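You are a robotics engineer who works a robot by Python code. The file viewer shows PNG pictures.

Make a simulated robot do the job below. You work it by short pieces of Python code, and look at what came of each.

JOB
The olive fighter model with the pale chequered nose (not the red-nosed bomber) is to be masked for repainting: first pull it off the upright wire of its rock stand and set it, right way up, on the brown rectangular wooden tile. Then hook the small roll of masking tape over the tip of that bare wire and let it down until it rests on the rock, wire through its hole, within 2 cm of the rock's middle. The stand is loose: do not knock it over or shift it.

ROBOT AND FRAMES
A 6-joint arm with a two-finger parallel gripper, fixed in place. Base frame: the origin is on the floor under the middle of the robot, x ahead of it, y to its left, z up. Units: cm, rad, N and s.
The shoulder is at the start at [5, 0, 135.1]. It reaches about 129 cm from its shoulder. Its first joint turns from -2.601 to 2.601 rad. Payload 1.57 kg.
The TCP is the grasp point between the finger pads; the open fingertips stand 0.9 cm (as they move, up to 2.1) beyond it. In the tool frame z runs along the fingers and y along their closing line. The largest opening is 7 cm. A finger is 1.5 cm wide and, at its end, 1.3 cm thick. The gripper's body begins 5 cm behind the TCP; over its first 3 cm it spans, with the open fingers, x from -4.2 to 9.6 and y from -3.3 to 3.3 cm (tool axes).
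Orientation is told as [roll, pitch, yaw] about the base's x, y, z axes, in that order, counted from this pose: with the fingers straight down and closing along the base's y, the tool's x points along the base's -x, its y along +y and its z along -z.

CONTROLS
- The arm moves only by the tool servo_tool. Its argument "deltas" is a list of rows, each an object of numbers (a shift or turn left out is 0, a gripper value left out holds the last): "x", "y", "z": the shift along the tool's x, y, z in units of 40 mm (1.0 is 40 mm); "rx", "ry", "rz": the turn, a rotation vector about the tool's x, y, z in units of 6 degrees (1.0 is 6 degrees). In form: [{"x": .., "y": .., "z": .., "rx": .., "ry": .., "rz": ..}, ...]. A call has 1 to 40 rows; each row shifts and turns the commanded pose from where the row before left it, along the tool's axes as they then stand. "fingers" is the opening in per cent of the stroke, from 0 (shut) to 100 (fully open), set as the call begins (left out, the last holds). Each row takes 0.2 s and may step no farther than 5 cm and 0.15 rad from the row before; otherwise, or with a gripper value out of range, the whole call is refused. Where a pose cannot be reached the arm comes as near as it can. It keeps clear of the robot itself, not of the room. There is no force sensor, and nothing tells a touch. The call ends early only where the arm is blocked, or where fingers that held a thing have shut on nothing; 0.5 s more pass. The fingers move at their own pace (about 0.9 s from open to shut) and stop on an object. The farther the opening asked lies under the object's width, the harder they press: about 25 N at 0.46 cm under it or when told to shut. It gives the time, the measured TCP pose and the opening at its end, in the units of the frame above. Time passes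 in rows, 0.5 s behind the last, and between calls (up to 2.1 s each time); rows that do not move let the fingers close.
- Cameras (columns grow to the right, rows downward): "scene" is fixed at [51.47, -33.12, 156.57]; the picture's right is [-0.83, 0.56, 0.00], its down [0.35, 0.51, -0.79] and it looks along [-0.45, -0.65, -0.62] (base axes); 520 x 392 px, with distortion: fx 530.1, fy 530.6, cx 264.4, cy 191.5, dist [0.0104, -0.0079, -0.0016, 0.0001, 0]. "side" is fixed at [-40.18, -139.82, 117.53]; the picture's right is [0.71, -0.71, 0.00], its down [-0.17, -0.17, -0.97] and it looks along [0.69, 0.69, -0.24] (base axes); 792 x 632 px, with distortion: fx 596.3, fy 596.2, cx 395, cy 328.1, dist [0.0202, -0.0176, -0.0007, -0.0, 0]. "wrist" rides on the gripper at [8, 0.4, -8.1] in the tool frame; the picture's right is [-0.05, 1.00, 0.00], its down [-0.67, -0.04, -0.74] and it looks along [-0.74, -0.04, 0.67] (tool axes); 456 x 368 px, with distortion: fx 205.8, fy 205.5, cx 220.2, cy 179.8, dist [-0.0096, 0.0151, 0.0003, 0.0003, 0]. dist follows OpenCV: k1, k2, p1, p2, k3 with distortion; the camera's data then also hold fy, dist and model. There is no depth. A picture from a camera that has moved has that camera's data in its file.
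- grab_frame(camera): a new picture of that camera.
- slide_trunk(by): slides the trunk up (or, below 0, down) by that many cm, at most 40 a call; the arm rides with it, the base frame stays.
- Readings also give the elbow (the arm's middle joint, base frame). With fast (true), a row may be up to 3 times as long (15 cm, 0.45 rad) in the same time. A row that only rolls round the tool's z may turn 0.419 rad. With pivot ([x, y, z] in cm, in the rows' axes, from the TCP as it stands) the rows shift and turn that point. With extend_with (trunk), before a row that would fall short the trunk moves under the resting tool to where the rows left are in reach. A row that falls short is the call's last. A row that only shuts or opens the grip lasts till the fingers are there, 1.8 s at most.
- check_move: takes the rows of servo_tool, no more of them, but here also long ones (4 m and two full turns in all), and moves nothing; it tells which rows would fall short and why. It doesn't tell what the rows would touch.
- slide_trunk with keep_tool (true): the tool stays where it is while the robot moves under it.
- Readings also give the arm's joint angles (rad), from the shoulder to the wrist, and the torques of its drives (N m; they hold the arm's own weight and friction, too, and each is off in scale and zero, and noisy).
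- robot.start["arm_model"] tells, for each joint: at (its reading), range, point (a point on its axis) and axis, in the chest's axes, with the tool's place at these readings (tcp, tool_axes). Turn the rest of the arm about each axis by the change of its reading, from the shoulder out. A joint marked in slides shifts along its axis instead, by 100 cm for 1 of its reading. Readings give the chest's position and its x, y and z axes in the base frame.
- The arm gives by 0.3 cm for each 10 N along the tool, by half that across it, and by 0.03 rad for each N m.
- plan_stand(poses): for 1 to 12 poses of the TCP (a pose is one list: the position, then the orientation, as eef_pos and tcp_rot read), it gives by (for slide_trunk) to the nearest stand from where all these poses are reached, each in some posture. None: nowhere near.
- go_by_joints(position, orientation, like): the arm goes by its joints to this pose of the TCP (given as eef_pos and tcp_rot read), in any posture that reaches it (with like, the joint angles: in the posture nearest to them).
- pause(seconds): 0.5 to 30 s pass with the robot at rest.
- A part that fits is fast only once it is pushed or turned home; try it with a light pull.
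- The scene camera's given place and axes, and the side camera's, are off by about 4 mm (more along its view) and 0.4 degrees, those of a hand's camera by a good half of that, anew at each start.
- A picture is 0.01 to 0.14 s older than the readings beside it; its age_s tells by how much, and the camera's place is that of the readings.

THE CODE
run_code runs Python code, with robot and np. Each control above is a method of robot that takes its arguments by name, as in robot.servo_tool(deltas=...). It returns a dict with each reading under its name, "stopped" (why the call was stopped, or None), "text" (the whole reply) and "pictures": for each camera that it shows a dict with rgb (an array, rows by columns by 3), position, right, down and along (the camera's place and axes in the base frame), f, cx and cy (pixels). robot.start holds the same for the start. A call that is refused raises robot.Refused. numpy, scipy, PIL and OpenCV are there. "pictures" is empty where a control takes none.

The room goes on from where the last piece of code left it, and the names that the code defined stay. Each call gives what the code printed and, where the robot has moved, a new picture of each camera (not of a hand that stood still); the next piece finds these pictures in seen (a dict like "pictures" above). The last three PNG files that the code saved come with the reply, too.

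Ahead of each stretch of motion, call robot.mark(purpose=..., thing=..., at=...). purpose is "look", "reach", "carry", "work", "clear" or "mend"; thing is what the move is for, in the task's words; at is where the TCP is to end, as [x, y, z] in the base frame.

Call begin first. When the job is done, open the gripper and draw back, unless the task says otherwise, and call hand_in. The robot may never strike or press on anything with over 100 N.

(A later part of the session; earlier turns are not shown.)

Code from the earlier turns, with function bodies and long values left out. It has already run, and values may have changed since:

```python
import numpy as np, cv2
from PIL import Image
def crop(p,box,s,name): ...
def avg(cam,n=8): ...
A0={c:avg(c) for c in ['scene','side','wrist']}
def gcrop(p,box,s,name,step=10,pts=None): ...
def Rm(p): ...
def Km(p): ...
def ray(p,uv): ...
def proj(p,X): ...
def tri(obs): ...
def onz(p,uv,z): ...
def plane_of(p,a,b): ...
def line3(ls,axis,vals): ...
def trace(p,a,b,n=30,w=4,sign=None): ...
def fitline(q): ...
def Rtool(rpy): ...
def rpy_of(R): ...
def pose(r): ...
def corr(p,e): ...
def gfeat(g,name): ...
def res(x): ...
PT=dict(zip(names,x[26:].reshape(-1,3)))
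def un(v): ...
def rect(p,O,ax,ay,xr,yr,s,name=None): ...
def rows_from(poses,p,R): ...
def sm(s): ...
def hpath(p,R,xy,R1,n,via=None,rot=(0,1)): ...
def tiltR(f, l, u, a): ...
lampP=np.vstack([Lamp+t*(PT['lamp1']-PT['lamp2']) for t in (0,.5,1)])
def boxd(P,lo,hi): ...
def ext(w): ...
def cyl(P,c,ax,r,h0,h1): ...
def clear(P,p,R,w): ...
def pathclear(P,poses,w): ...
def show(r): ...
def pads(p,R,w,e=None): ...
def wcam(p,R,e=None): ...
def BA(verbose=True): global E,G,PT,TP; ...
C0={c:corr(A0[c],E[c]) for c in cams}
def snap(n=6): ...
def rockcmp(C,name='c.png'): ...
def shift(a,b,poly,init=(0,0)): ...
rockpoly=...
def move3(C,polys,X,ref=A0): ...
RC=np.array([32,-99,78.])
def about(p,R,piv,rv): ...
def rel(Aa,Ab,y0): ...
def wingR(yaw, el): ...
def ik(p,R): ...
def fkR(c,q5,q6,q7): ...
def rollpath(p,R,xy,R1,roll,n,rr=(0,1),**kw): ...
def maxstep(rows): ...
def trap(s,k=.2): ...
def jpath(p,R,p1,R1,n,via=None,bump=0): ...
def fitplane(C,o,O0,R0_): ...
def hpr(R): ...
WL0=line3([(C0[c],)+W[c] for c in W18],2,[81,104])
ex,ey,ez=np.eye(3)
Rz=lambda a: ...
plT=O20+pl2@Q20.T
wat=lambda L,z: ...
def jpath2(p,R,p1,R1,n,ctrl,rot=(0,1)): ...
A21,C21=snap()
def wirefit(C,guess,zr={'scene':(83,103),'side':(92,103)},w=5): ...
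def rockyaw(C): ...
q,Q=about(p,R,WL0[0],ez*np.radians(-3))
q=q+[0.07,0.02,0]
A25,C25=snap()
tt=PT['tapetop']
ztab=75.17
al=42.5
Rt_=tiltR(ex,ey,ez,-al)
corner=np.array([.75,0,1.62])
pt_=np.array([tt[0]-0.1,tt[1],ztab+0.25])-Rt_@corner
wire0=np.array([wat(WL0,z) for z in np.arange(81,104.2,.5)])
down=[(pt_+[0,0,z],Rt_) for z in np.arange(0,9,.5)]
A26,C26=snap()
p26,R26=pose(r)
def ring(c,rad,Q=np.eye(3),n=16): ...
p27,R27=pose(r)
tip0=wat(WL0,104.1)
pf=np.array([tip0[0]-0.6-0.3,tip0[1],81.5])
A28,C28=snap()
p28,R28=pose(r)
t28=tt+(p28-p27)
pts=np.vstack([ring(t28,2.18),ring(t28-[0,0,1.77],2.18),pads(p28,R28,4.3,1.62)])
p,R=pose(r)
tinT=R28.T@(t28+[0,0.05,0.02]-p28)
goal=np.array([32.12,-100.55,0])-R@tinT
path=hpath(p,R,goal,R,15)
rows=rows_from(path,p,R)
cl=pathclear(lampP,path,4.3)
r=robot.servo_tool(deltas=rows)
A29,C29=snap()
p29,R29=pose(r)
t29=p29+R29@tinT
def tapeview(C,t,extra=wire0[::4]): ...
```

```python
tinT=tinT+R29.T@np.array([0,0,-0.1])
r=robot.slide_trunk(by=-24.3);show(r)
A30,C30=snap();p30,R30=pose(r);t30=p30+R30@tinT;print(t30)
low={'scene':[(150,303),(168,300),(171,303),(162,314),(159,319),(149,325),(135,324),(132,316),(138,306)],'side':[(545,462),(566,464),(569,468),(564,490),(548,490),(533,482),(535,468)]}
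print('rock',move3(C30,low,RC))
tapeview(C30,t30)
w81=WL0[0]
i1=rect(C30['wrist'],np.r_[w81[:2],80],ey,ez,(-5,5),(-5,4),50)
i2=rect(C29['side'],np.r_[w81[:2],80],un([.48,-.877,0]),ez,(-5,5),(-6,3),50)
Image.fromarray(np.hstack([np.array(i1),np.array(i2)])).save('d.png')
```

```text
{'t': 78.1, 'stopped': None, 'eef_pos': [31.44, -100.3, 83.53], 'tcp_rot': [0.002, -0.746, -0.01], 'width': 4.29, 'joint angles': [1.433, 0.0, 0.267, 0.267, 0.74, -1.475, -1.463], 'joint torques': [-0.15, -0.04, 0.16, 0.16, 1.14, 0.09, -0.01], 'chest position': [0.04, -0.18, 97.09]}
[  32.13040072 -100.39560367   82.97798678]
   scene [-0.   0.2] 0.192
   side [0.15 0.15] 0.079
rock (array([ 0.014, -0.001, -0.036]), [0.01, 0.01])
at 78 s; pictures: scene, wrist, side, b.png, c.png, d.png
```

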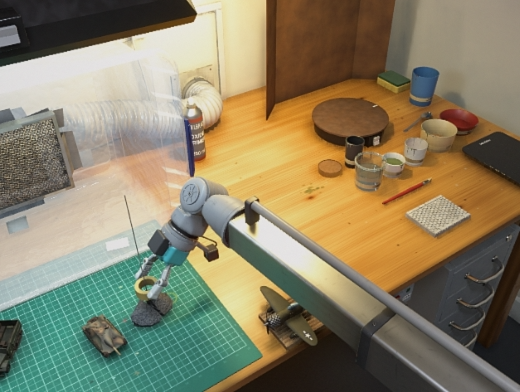

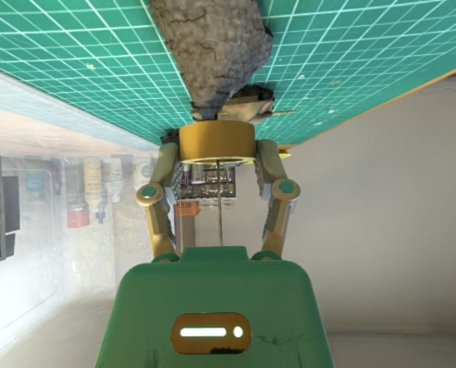

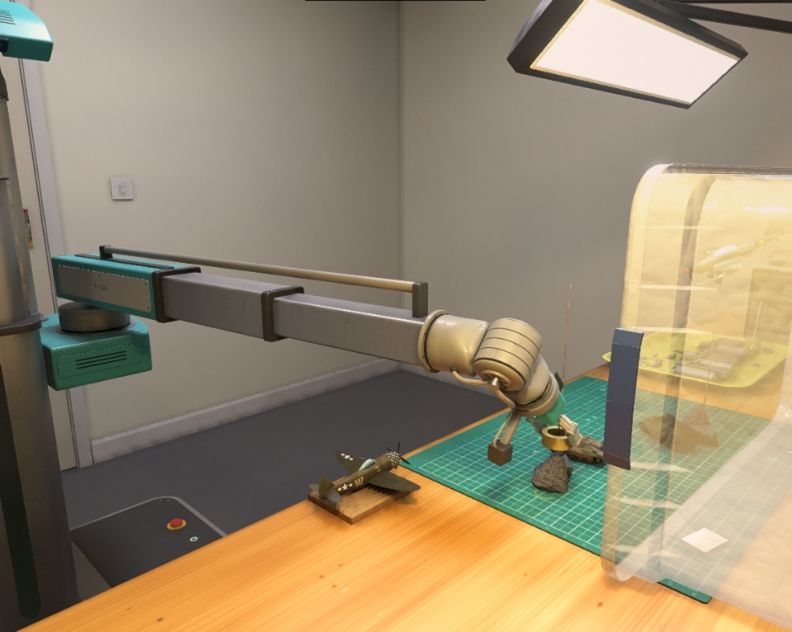

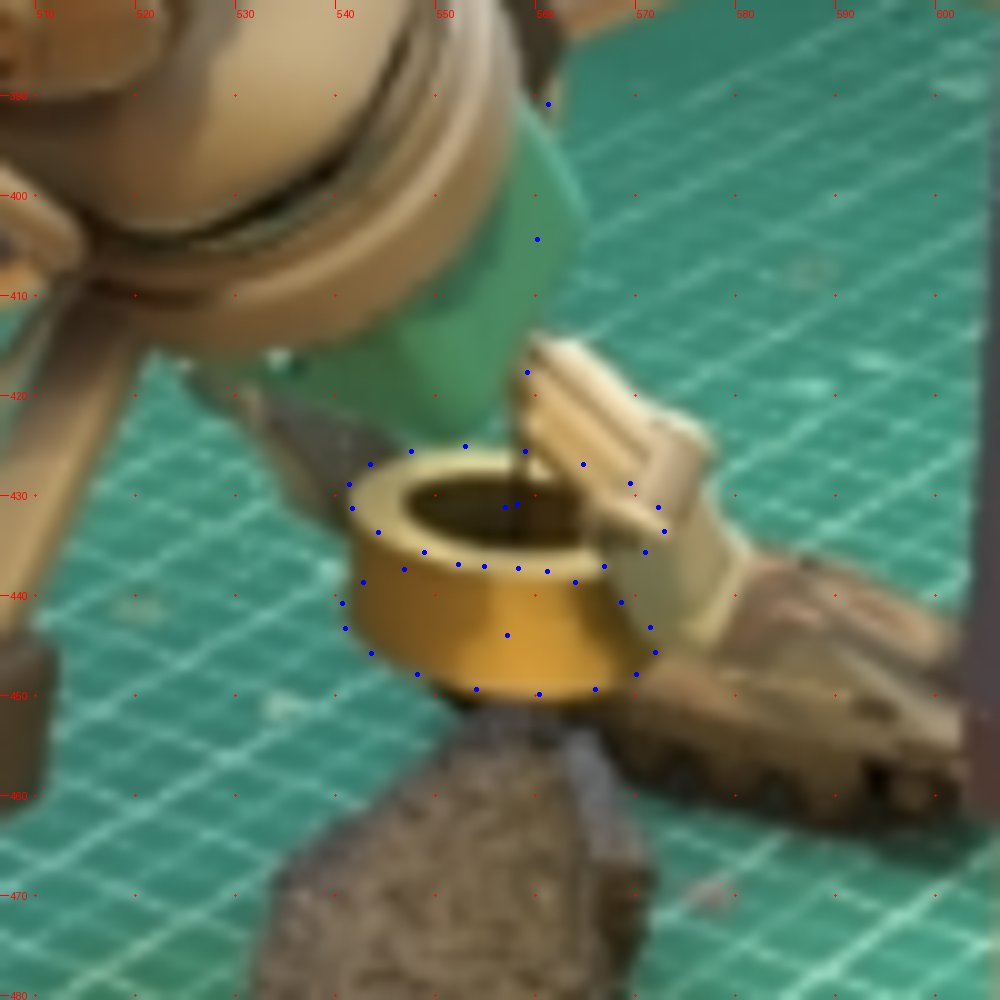

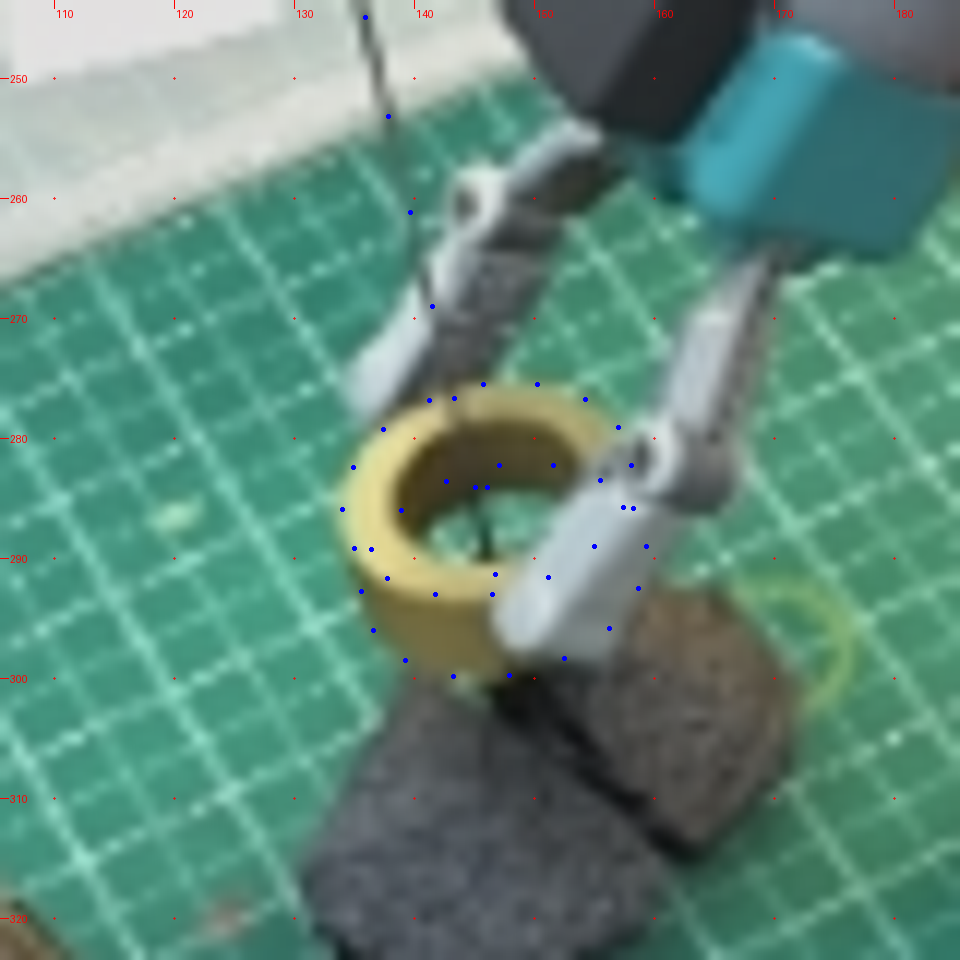

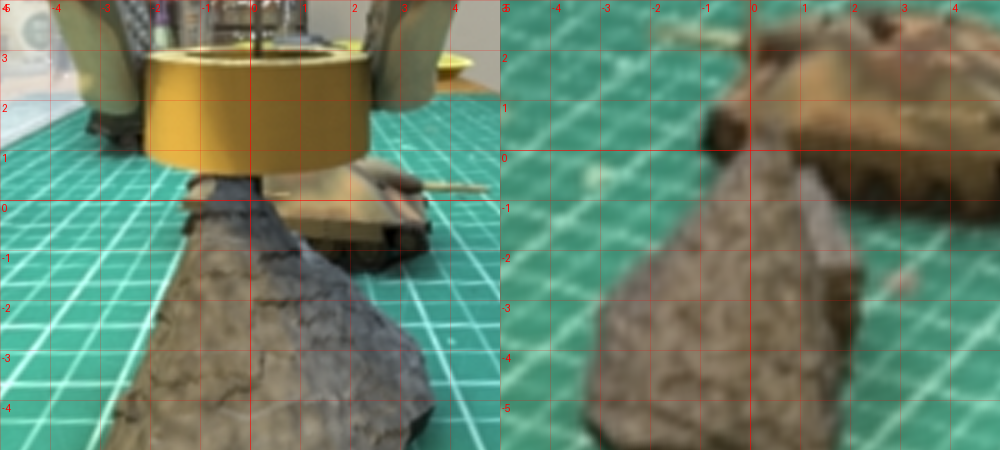

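```python
p,R=pose(r)
r=robot.servo_tool(deltas=rows_from([(p+[-0.35,-0.28,0],R)],p,R));show(r)
r=robot.slide_trunk(by=-1.3);show(r)
tp=[(172,150),(262,148),(262,168),(172,170)]
def look():
    global A31,C31,t31
    A31,C31=snap();p,R=pose(r);t31=p+R@tinT;print('tape top',t31.round(2))
    print('rock',move3(C31,low,RC));print('tape in hand',shift(A30['wrist']['rgb'],A31['wrist']['rgb'],[(182,152),(252,150),(252,162),(182,164)]))
    i1=rect(C31['wrist'],np.r_[w81[:2],80],ey,ez,(-5,5),(-5,4),55)
    i2=rect(C31['side'],np.r_[w81[:2],80],un([.48,-.877,0]),ez,(-5,5),(-6,3),55)
    Image.fromarray(np.hstack([np.array(i1),np.array(i2)])).save('a.png')
    gcrop(C31['scene'],(115,255,190,335),12,'b.png')
look()
```

```text
{'t': 78.6, 'stopped': None, 'eef_pos': [31.07, -100.62, 83.49], 'tcp_rot': [0.003, -0.742, -0.008], 'width': 4.29, 'joint angles': [1.438, 0.0, 0.267, 0.267, 0.738, -1.478, -1.466], 'joint torques': [-0.29, -0.02, -0.05, 0.02, 1.32, 0.04, -0.03], 'chest position': [0.03, -0.18, 97.12]}
{'t': 79.3, 'stopped': None, 'eef_pos': [31.05, -100.69, 82.13], 'tcp_rot': [0.002, -0.744, -0.007], 'width': 4.29, 'joint angles': [1.438, 0.0, 0.267, 0.267, 0.74, -1.478, -1.466], 'joint torques': [0.17, -0.01, -0.14, -0.09, 1.26, 0.08, -0.01], 'chest position': [-0.02, -0.03, 95.67]}
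tape top [  31.74 -100.78   81.58]
   scene [0.   0.21] 0.309
   side [0.56 0.85] 0.53
rock (array([-0.002, -0.077, -0.118]), [0.02, 0.02])
tape in hand (array([ 0.49419203, -0.17007063]), np.float64(0.13669599832577167))
at 79 s; pictures: scene, wrist, side, a.png, b.png
```

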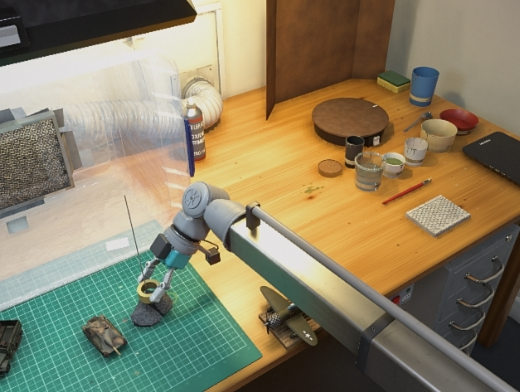

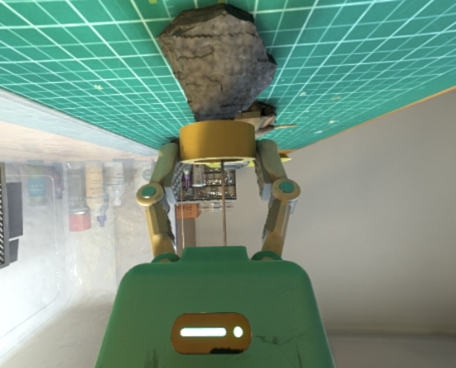

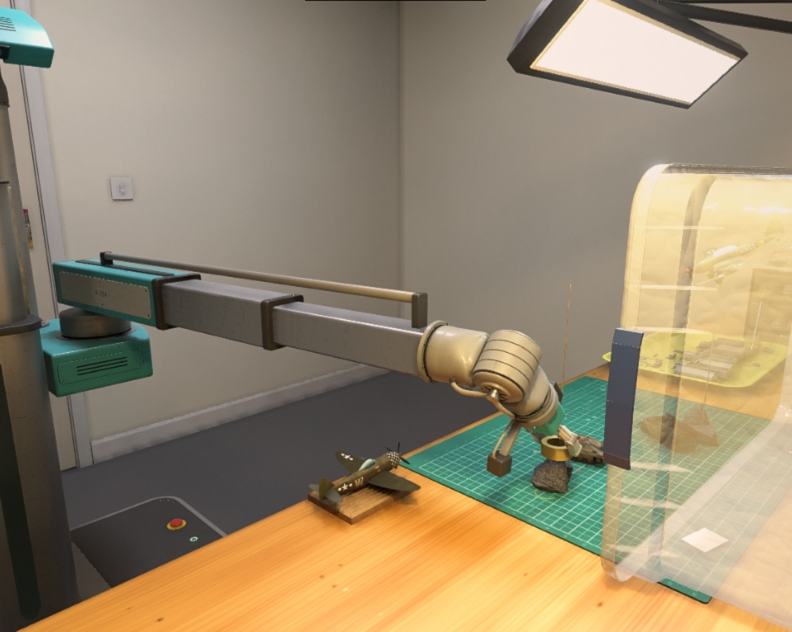

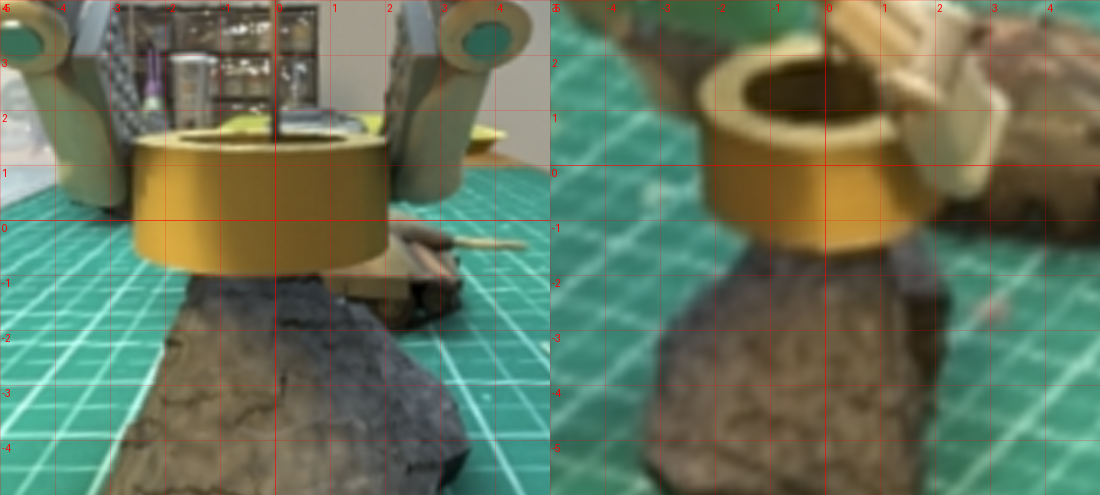

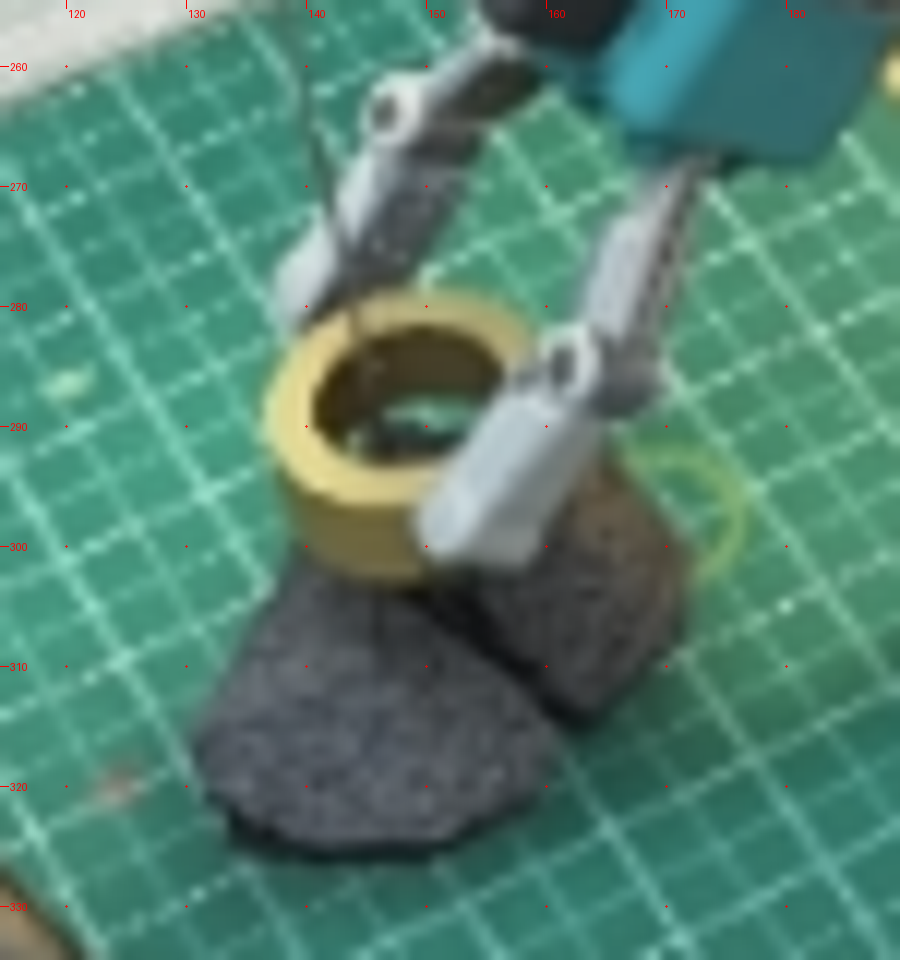

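```python
low={'scene':[(150,310),(168,306),(171,305),(162,315),(159,320),(149,326),(135,325),(131,316),(135,310)],'side':[(534,472),(569,472),(565,491),(548,491),(532,482)]}
r=robot.slide_trunk(by=-0.6);show(r)
look();print(wirefit(C31,WL0,{'scene':(93,103),'side':(93,103)}))
```

```text
{'t': 79.9, 'stopped': None, 'eef_pos': [31.11, -100.6, 81.56], 'tcp_rot': [0.005, -0.744, -0.009], 'width': 4.29, 'joint angles': [1.438, 0.0, 0.267, 0.267, 0.74, -1.478, -1.466], 'joint torques': [0.18, -0.02, -0.12, -0.11, 1.37, 0.09, -0.03], 'chest position': [0.01, 0.08, 95.3]}
tape top [  31.8  -100.69   81.01]
   scene [-0.05  0.09] 0.297
   side [0.11 0.3 ] 0.195
rock (array([ 0.   , -0.02 , -0.042]), [0.0, 0.0])
tape in hand (array([ 0.37313048, -0.20087308]), np.float64(0.17443283529919182))
   scene med res 0.06
   side med res 0.1
[[  32.28077972 -100.54979536   81.        ]
 [  32.68631844 -100.54099939  104.        ]]
at 80 s; pictures: scene, wrist, side, a.png, b.png
```

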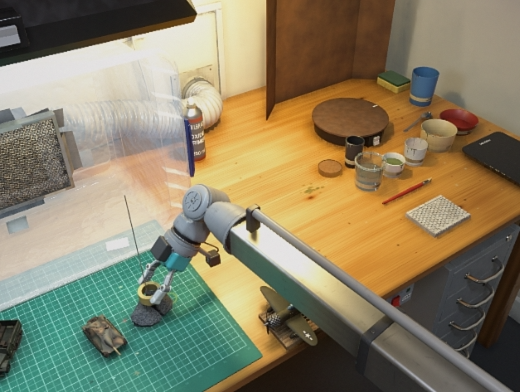

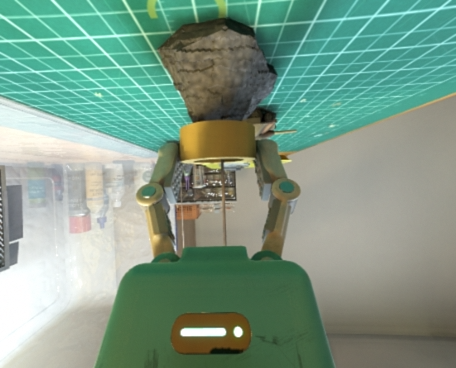

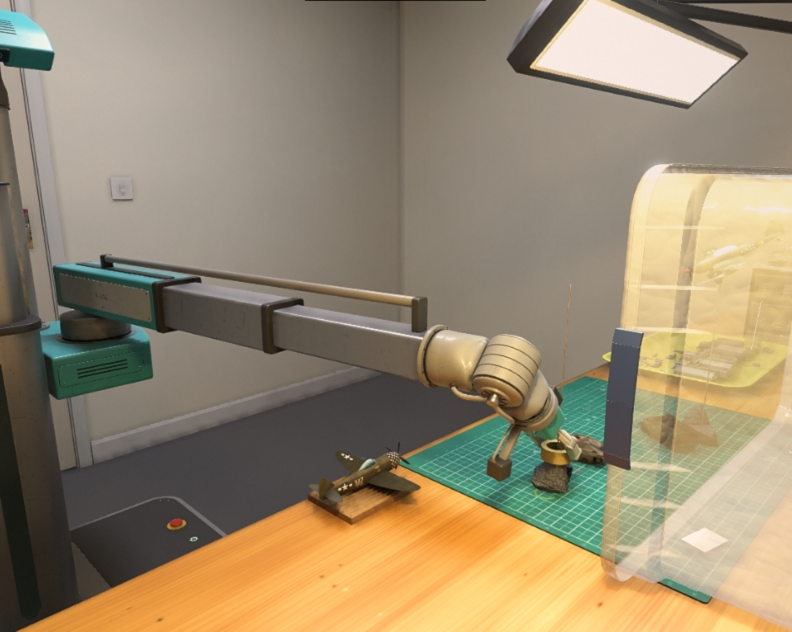

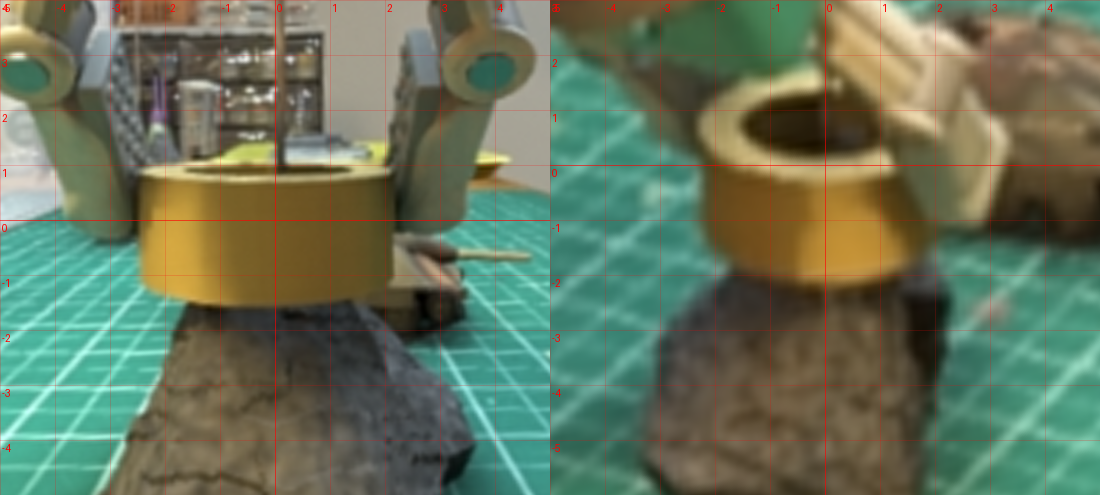

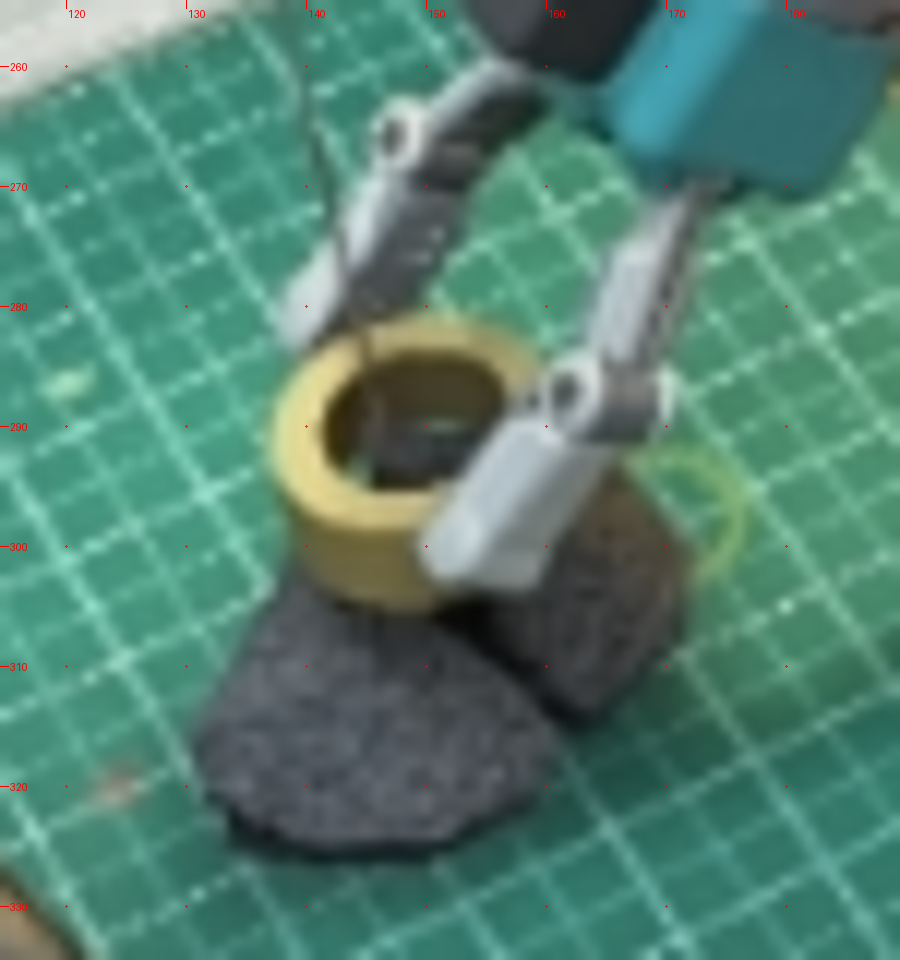

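```python
r=robot.slide_trunk(by=-0.3);show(r)
look();print(wirefit(C31,WL0,{'scene':(93,103),'side':(93,103)}))
```

```text
{'t': 80.5, 'stopped': None, 'eef_pos': [30.91, -100.55, 81.27], 'tcp_rot': [0.003, -0.744, -0.009], 'width': 4.29, 'joint angles': [1.438, 0.0, 0.267, 0.267, 0.738, -1.478, -1.468], 'joint torques': [-0.15, -0.01, -0.3, -0.66, 1.17, -0.08, 0.0], 'chest position': [0.05, -0.01, 94.94]}
tape top [  31.6  -100.64   80.72]
   scene [-0.    0.12] 0.337
   side [0.13 0.4 ] 0.276
rock (array([-0.005, -0.024, -0.056]), [0.0, 0.0])
tape in hand (array([1.35306214, 0.54424926]), np.float64(0.7553810882940647))
   scene med res 0.06
   side med res 0.12
[[  32.28570987 -100.5403689    81.        ]
 [  32.68635526 -100.53989317  104.        ]]
at 80 s; pictures: scene, wrist, side, a.png, b.png
```

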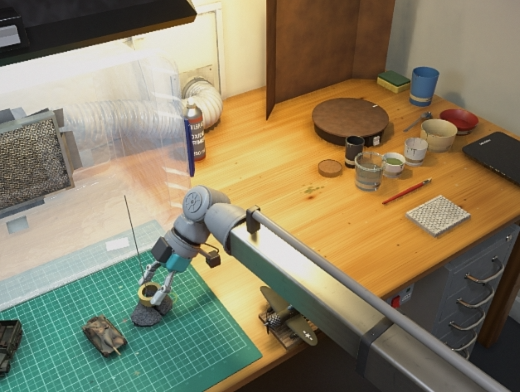

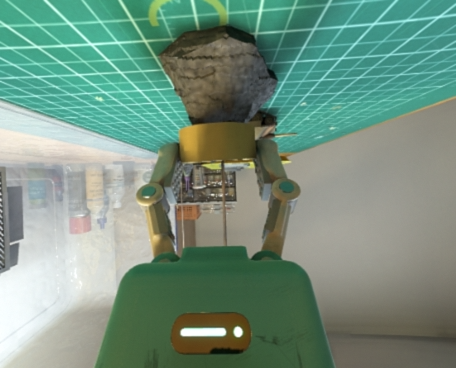

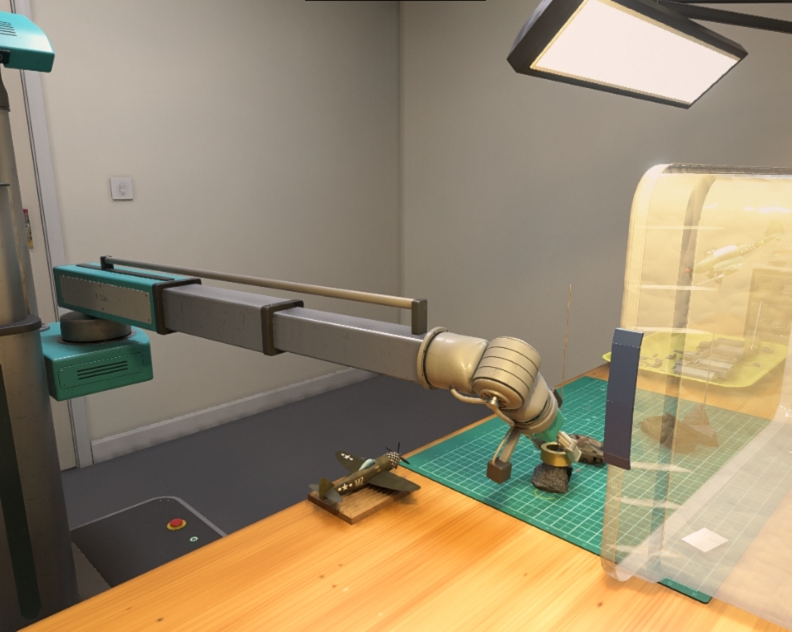

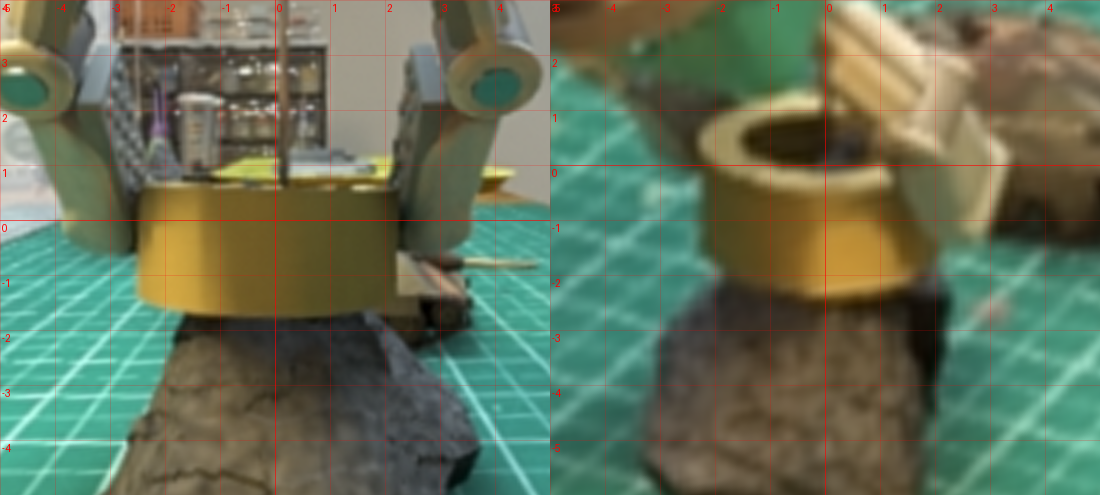

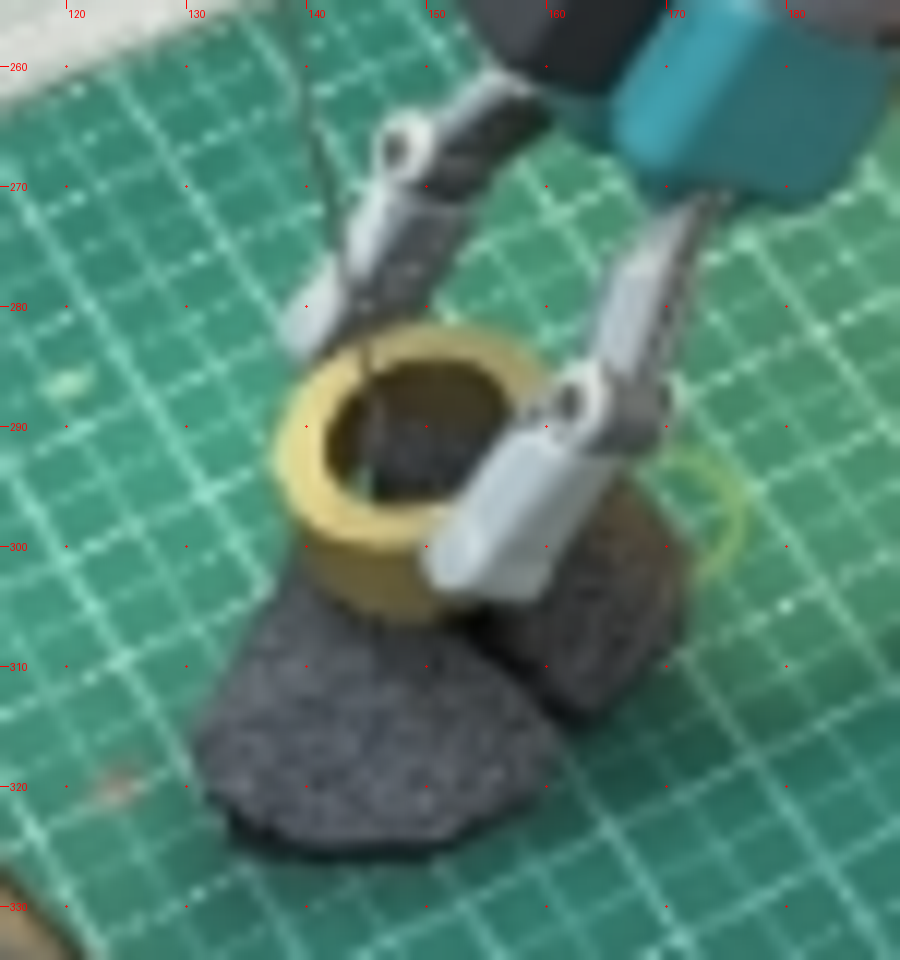

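```python
p,R=pose(r)
robot.mark(purpose='clear',thing='small roll of masking tape',at=[float(v) for v in p+[-16,0,12]])
r=robot.servo_tool(deltas=[{}],fingers=100);show(r)
p,R=pose(r)
path=hpath(p,R,p+[-16,0,0],R,8);print(pathclear(plT,path,7),pathclear(wire0,path,7))
r=robot.servo_tool(deltas=rows_from(path,p,R));show(r)
r=robot.slide_trunk(by=12);show(r)
A32,C32=snap()
print('rock',move3(C32,low,RC));print(wirefit(C32,WL0,{'scene':(84,103),'side':(84,103)}),WL0)
gcrop(C32['scene'],(115,255,190,335),12,'a.png')
gcrop(C32['side'],(515,410,600,505),11,'b.png')
gcrop(C32['side'],(280,425,440,535),7,'c.png',pts=proj(C32['side'],[PT[k] for k in('tileA','tileB','tileC','tileD')]))
```

```text
{'t': 81.4, 'stopped': None, 'eef_pos': [31.0, -100.51, 81.22], 'tcp_rot': [0.003, -0.744, -0.009], 'width': 6.98, 'joint angles': [1.438, 0.0, 0.267, 0.267, 0.738, -1.477, -1.466], 'joint torques': [0.14, 0.0, 0.01, 0.0, 1.23, 0.11, 0.0], 'chest position': [0.06, -0.01, 94.96]}
{'fing': 4.98, 'body': 7.61, 'cam': 6.81, 'wrist': 10.27, 'arm': 8.94} {'fing': 3.59, 'body': 2.99, 'cam': 12.28, 'wrist': 5.7, 'arm': 10.92}
{'t': 83.5, 'stopped': None, 'eef_pos': [15.13, -100.56, 81.33], 'tcp_rot': [0.003, -0.744, -0.007], 'width': 6.98, 'joint angles': [1.597, 0.0, 0.264, 0.264, 0.744, -1.585, -1.585], 'joint torques': [-0.23, -0.02, 0.06, -0.09, 1.09, -0.02, 0.04], 'chest position': [0.06, -0.01, 94.96]}
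{'t': 85.2, 'stopped': None, 'eef_pos': [14.97, -100.51, 93.44], 'tcp_rot': [0.003, -0.744, -0.007], 'width': 6.98, 'joint angles': [1.597, 0.0, 0.264, 0.264, 0.744, -1.585, -1.585], 'joint torques': [-0.2, -0.01, 0.06, 0.01, 1.12, 0.08, 0.03], 'chest position': [0.01, 0.11, 107.09]}
   scene [-0.    0.42] 0.204
   side [-0.47  0.  ] 0.129
rock (array([ 0.024,  0.078, -0.033]), [0.01, 0.01])
   scene med res 0.11
   side med res 0.12
[[  32.25052346 -100.48974138   81.        ]
 [  32.72013231 -100.5068969   104.        ]] [[  32.25751986 -100.48042227   81.        ]
 [  32.69351899 -100.51360532  104.        ]]
at 85 s; pictures: scene, wrist, side, a.png, b.png, c.png
```

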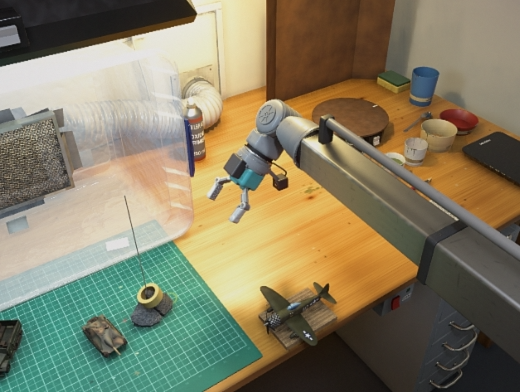

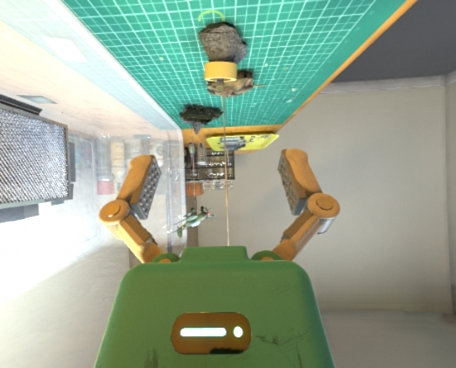

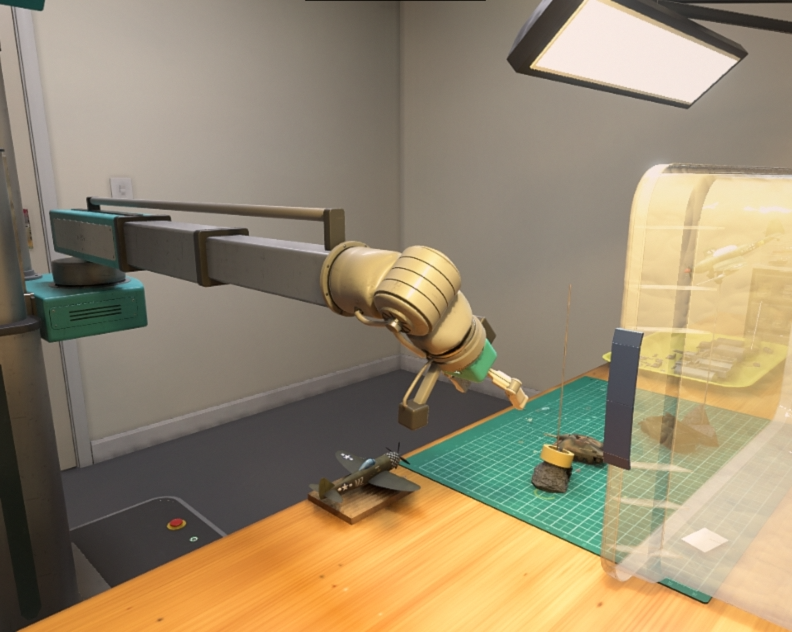

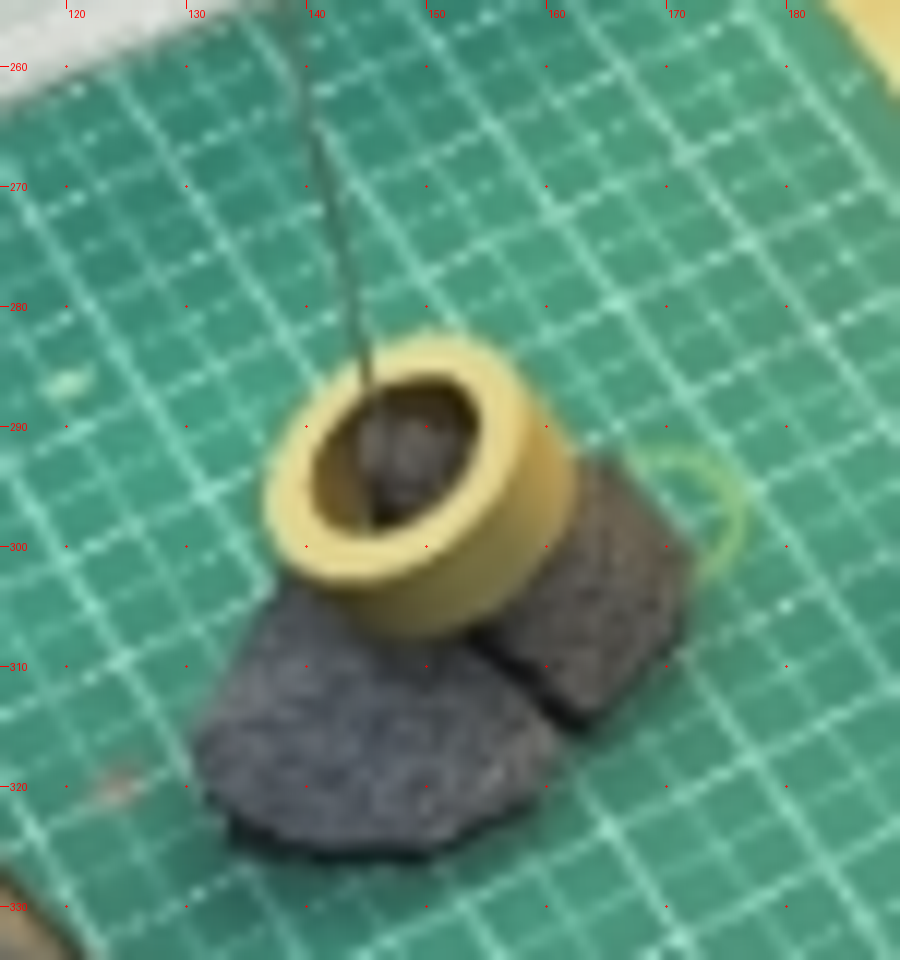

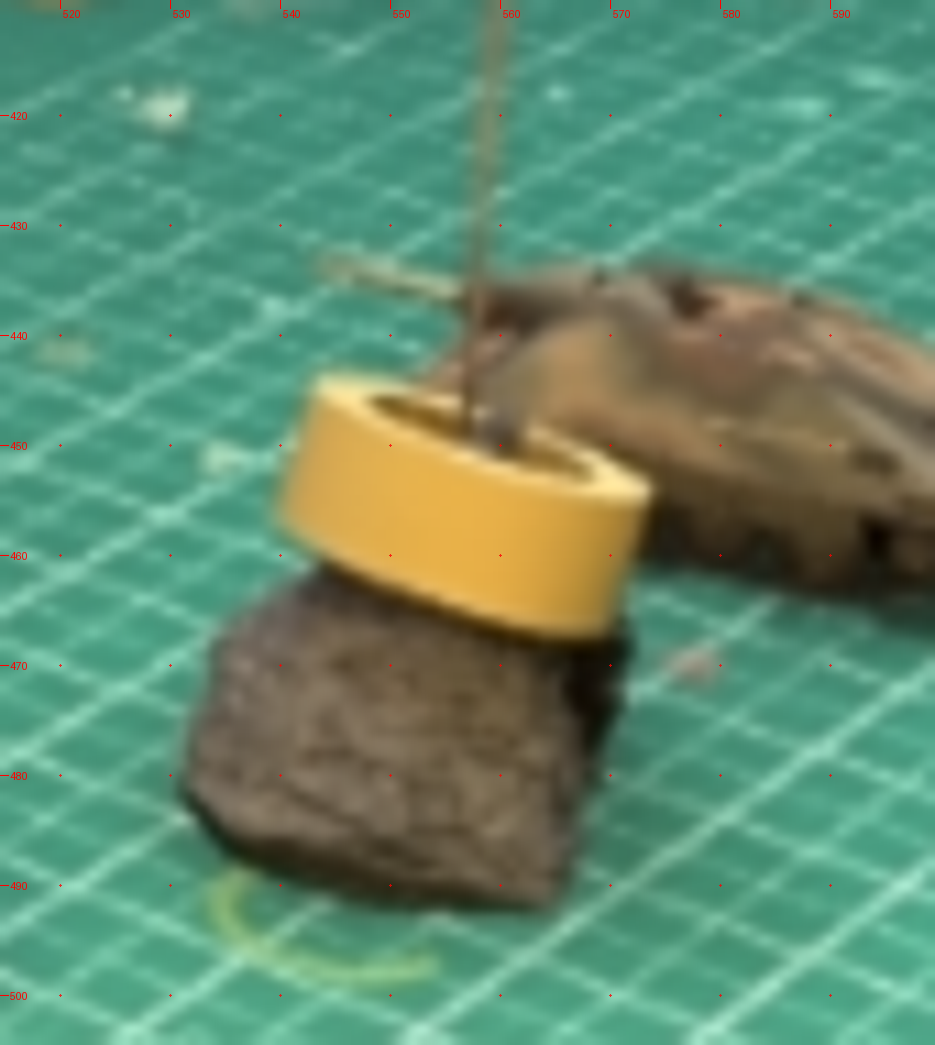

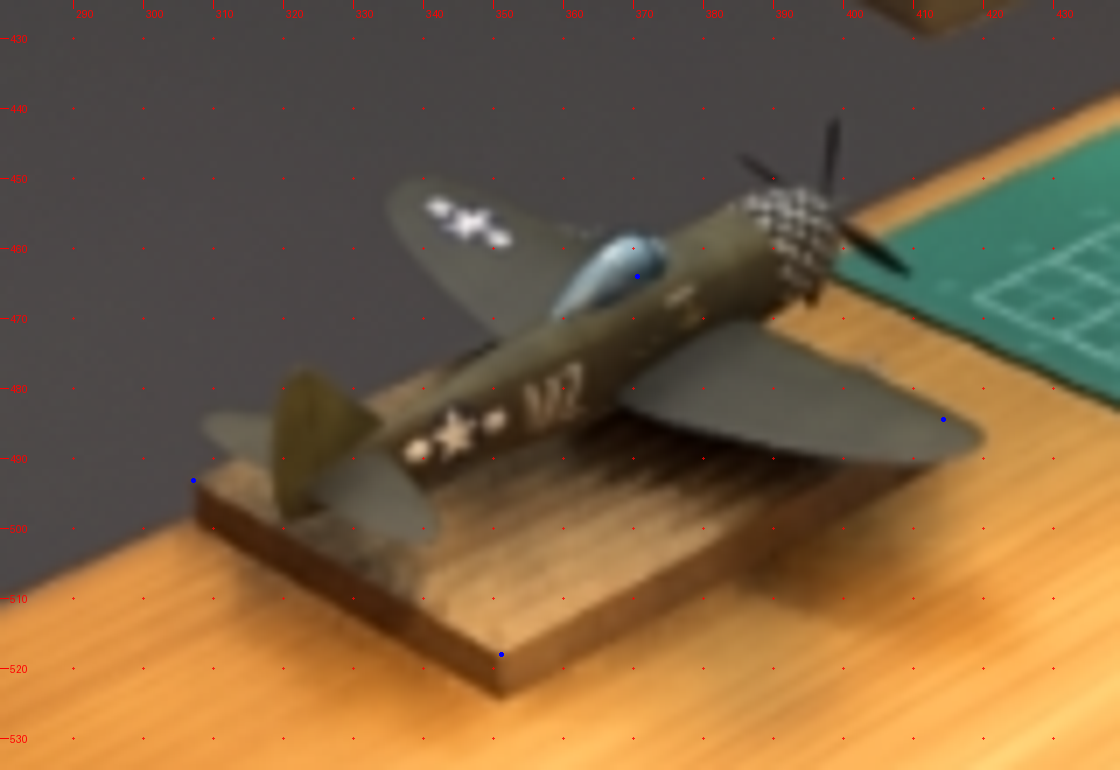

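```python
X,e=tri([(C32['scene'],(149.5,295)),(C32['side'],(556.5,455.8))]);print('roll centre',X.round(2),e)
for n,m in (('wire foot',wat(WL0,77)[:2]),('rock footprint centre',WL0[0,:2]+[0,.5])): print(n,np.linalg.norm(X[:2]-m).round(2))
r=robot.pause(seconds=1.0);A33,C33=snap()
print('roll drift',shift(A32['scene']['rgb'],A33['scene']['rgb'],[(136,282),(163,282),(163,308),(136,308)])[0].round(2))
print('fighter drift',shift(A21['side']['rgb'],A33['side']['rgb'],[(310,478),(390,450),(420,485),(340,502)])[0].round(2))
Image.fromarray(np.hstack([A0['scene']['rgb'],A33['scene']['rgb']])).save('a.png')
```

```text
roll centre [  31.8  -100.76   79.42] [0.02, 0.02]
wire foot 0.48
rock footprint centre 0.9
roll drift [0. 0.]
fighter drift [-0.12 -0.  ]
at 86 s; pictures: scene, wrist, side, a.png
```

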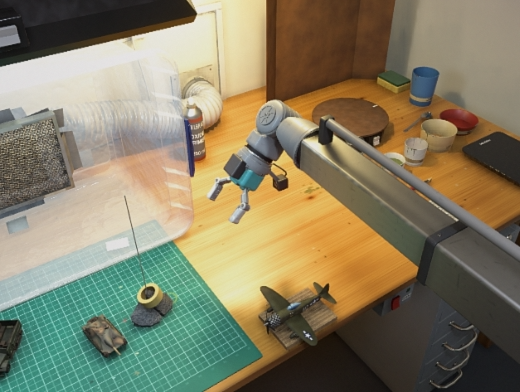

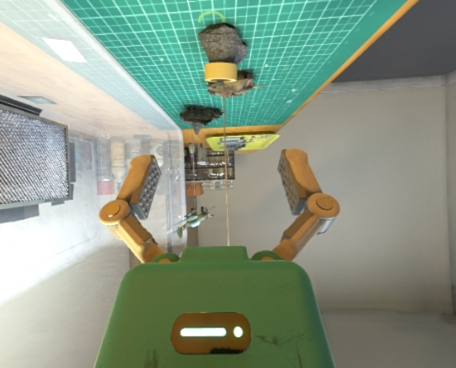

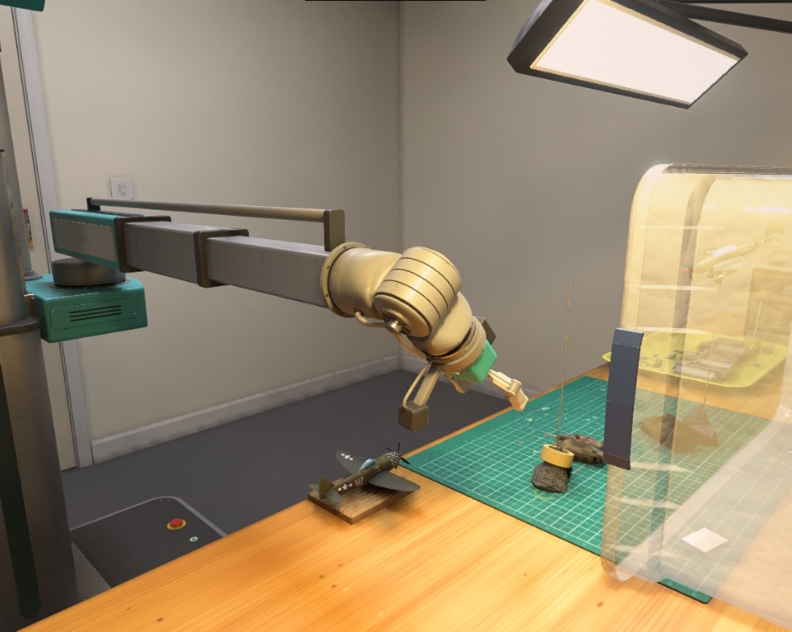

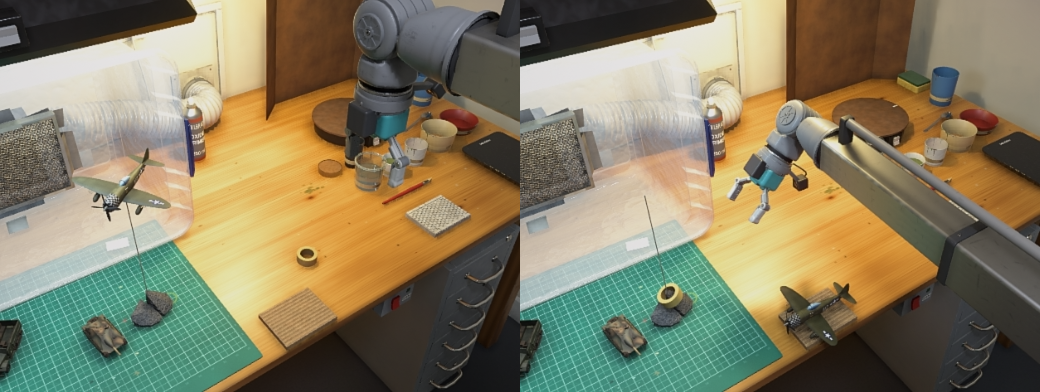

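Request:
hand_in()

```text
Handed in.
```

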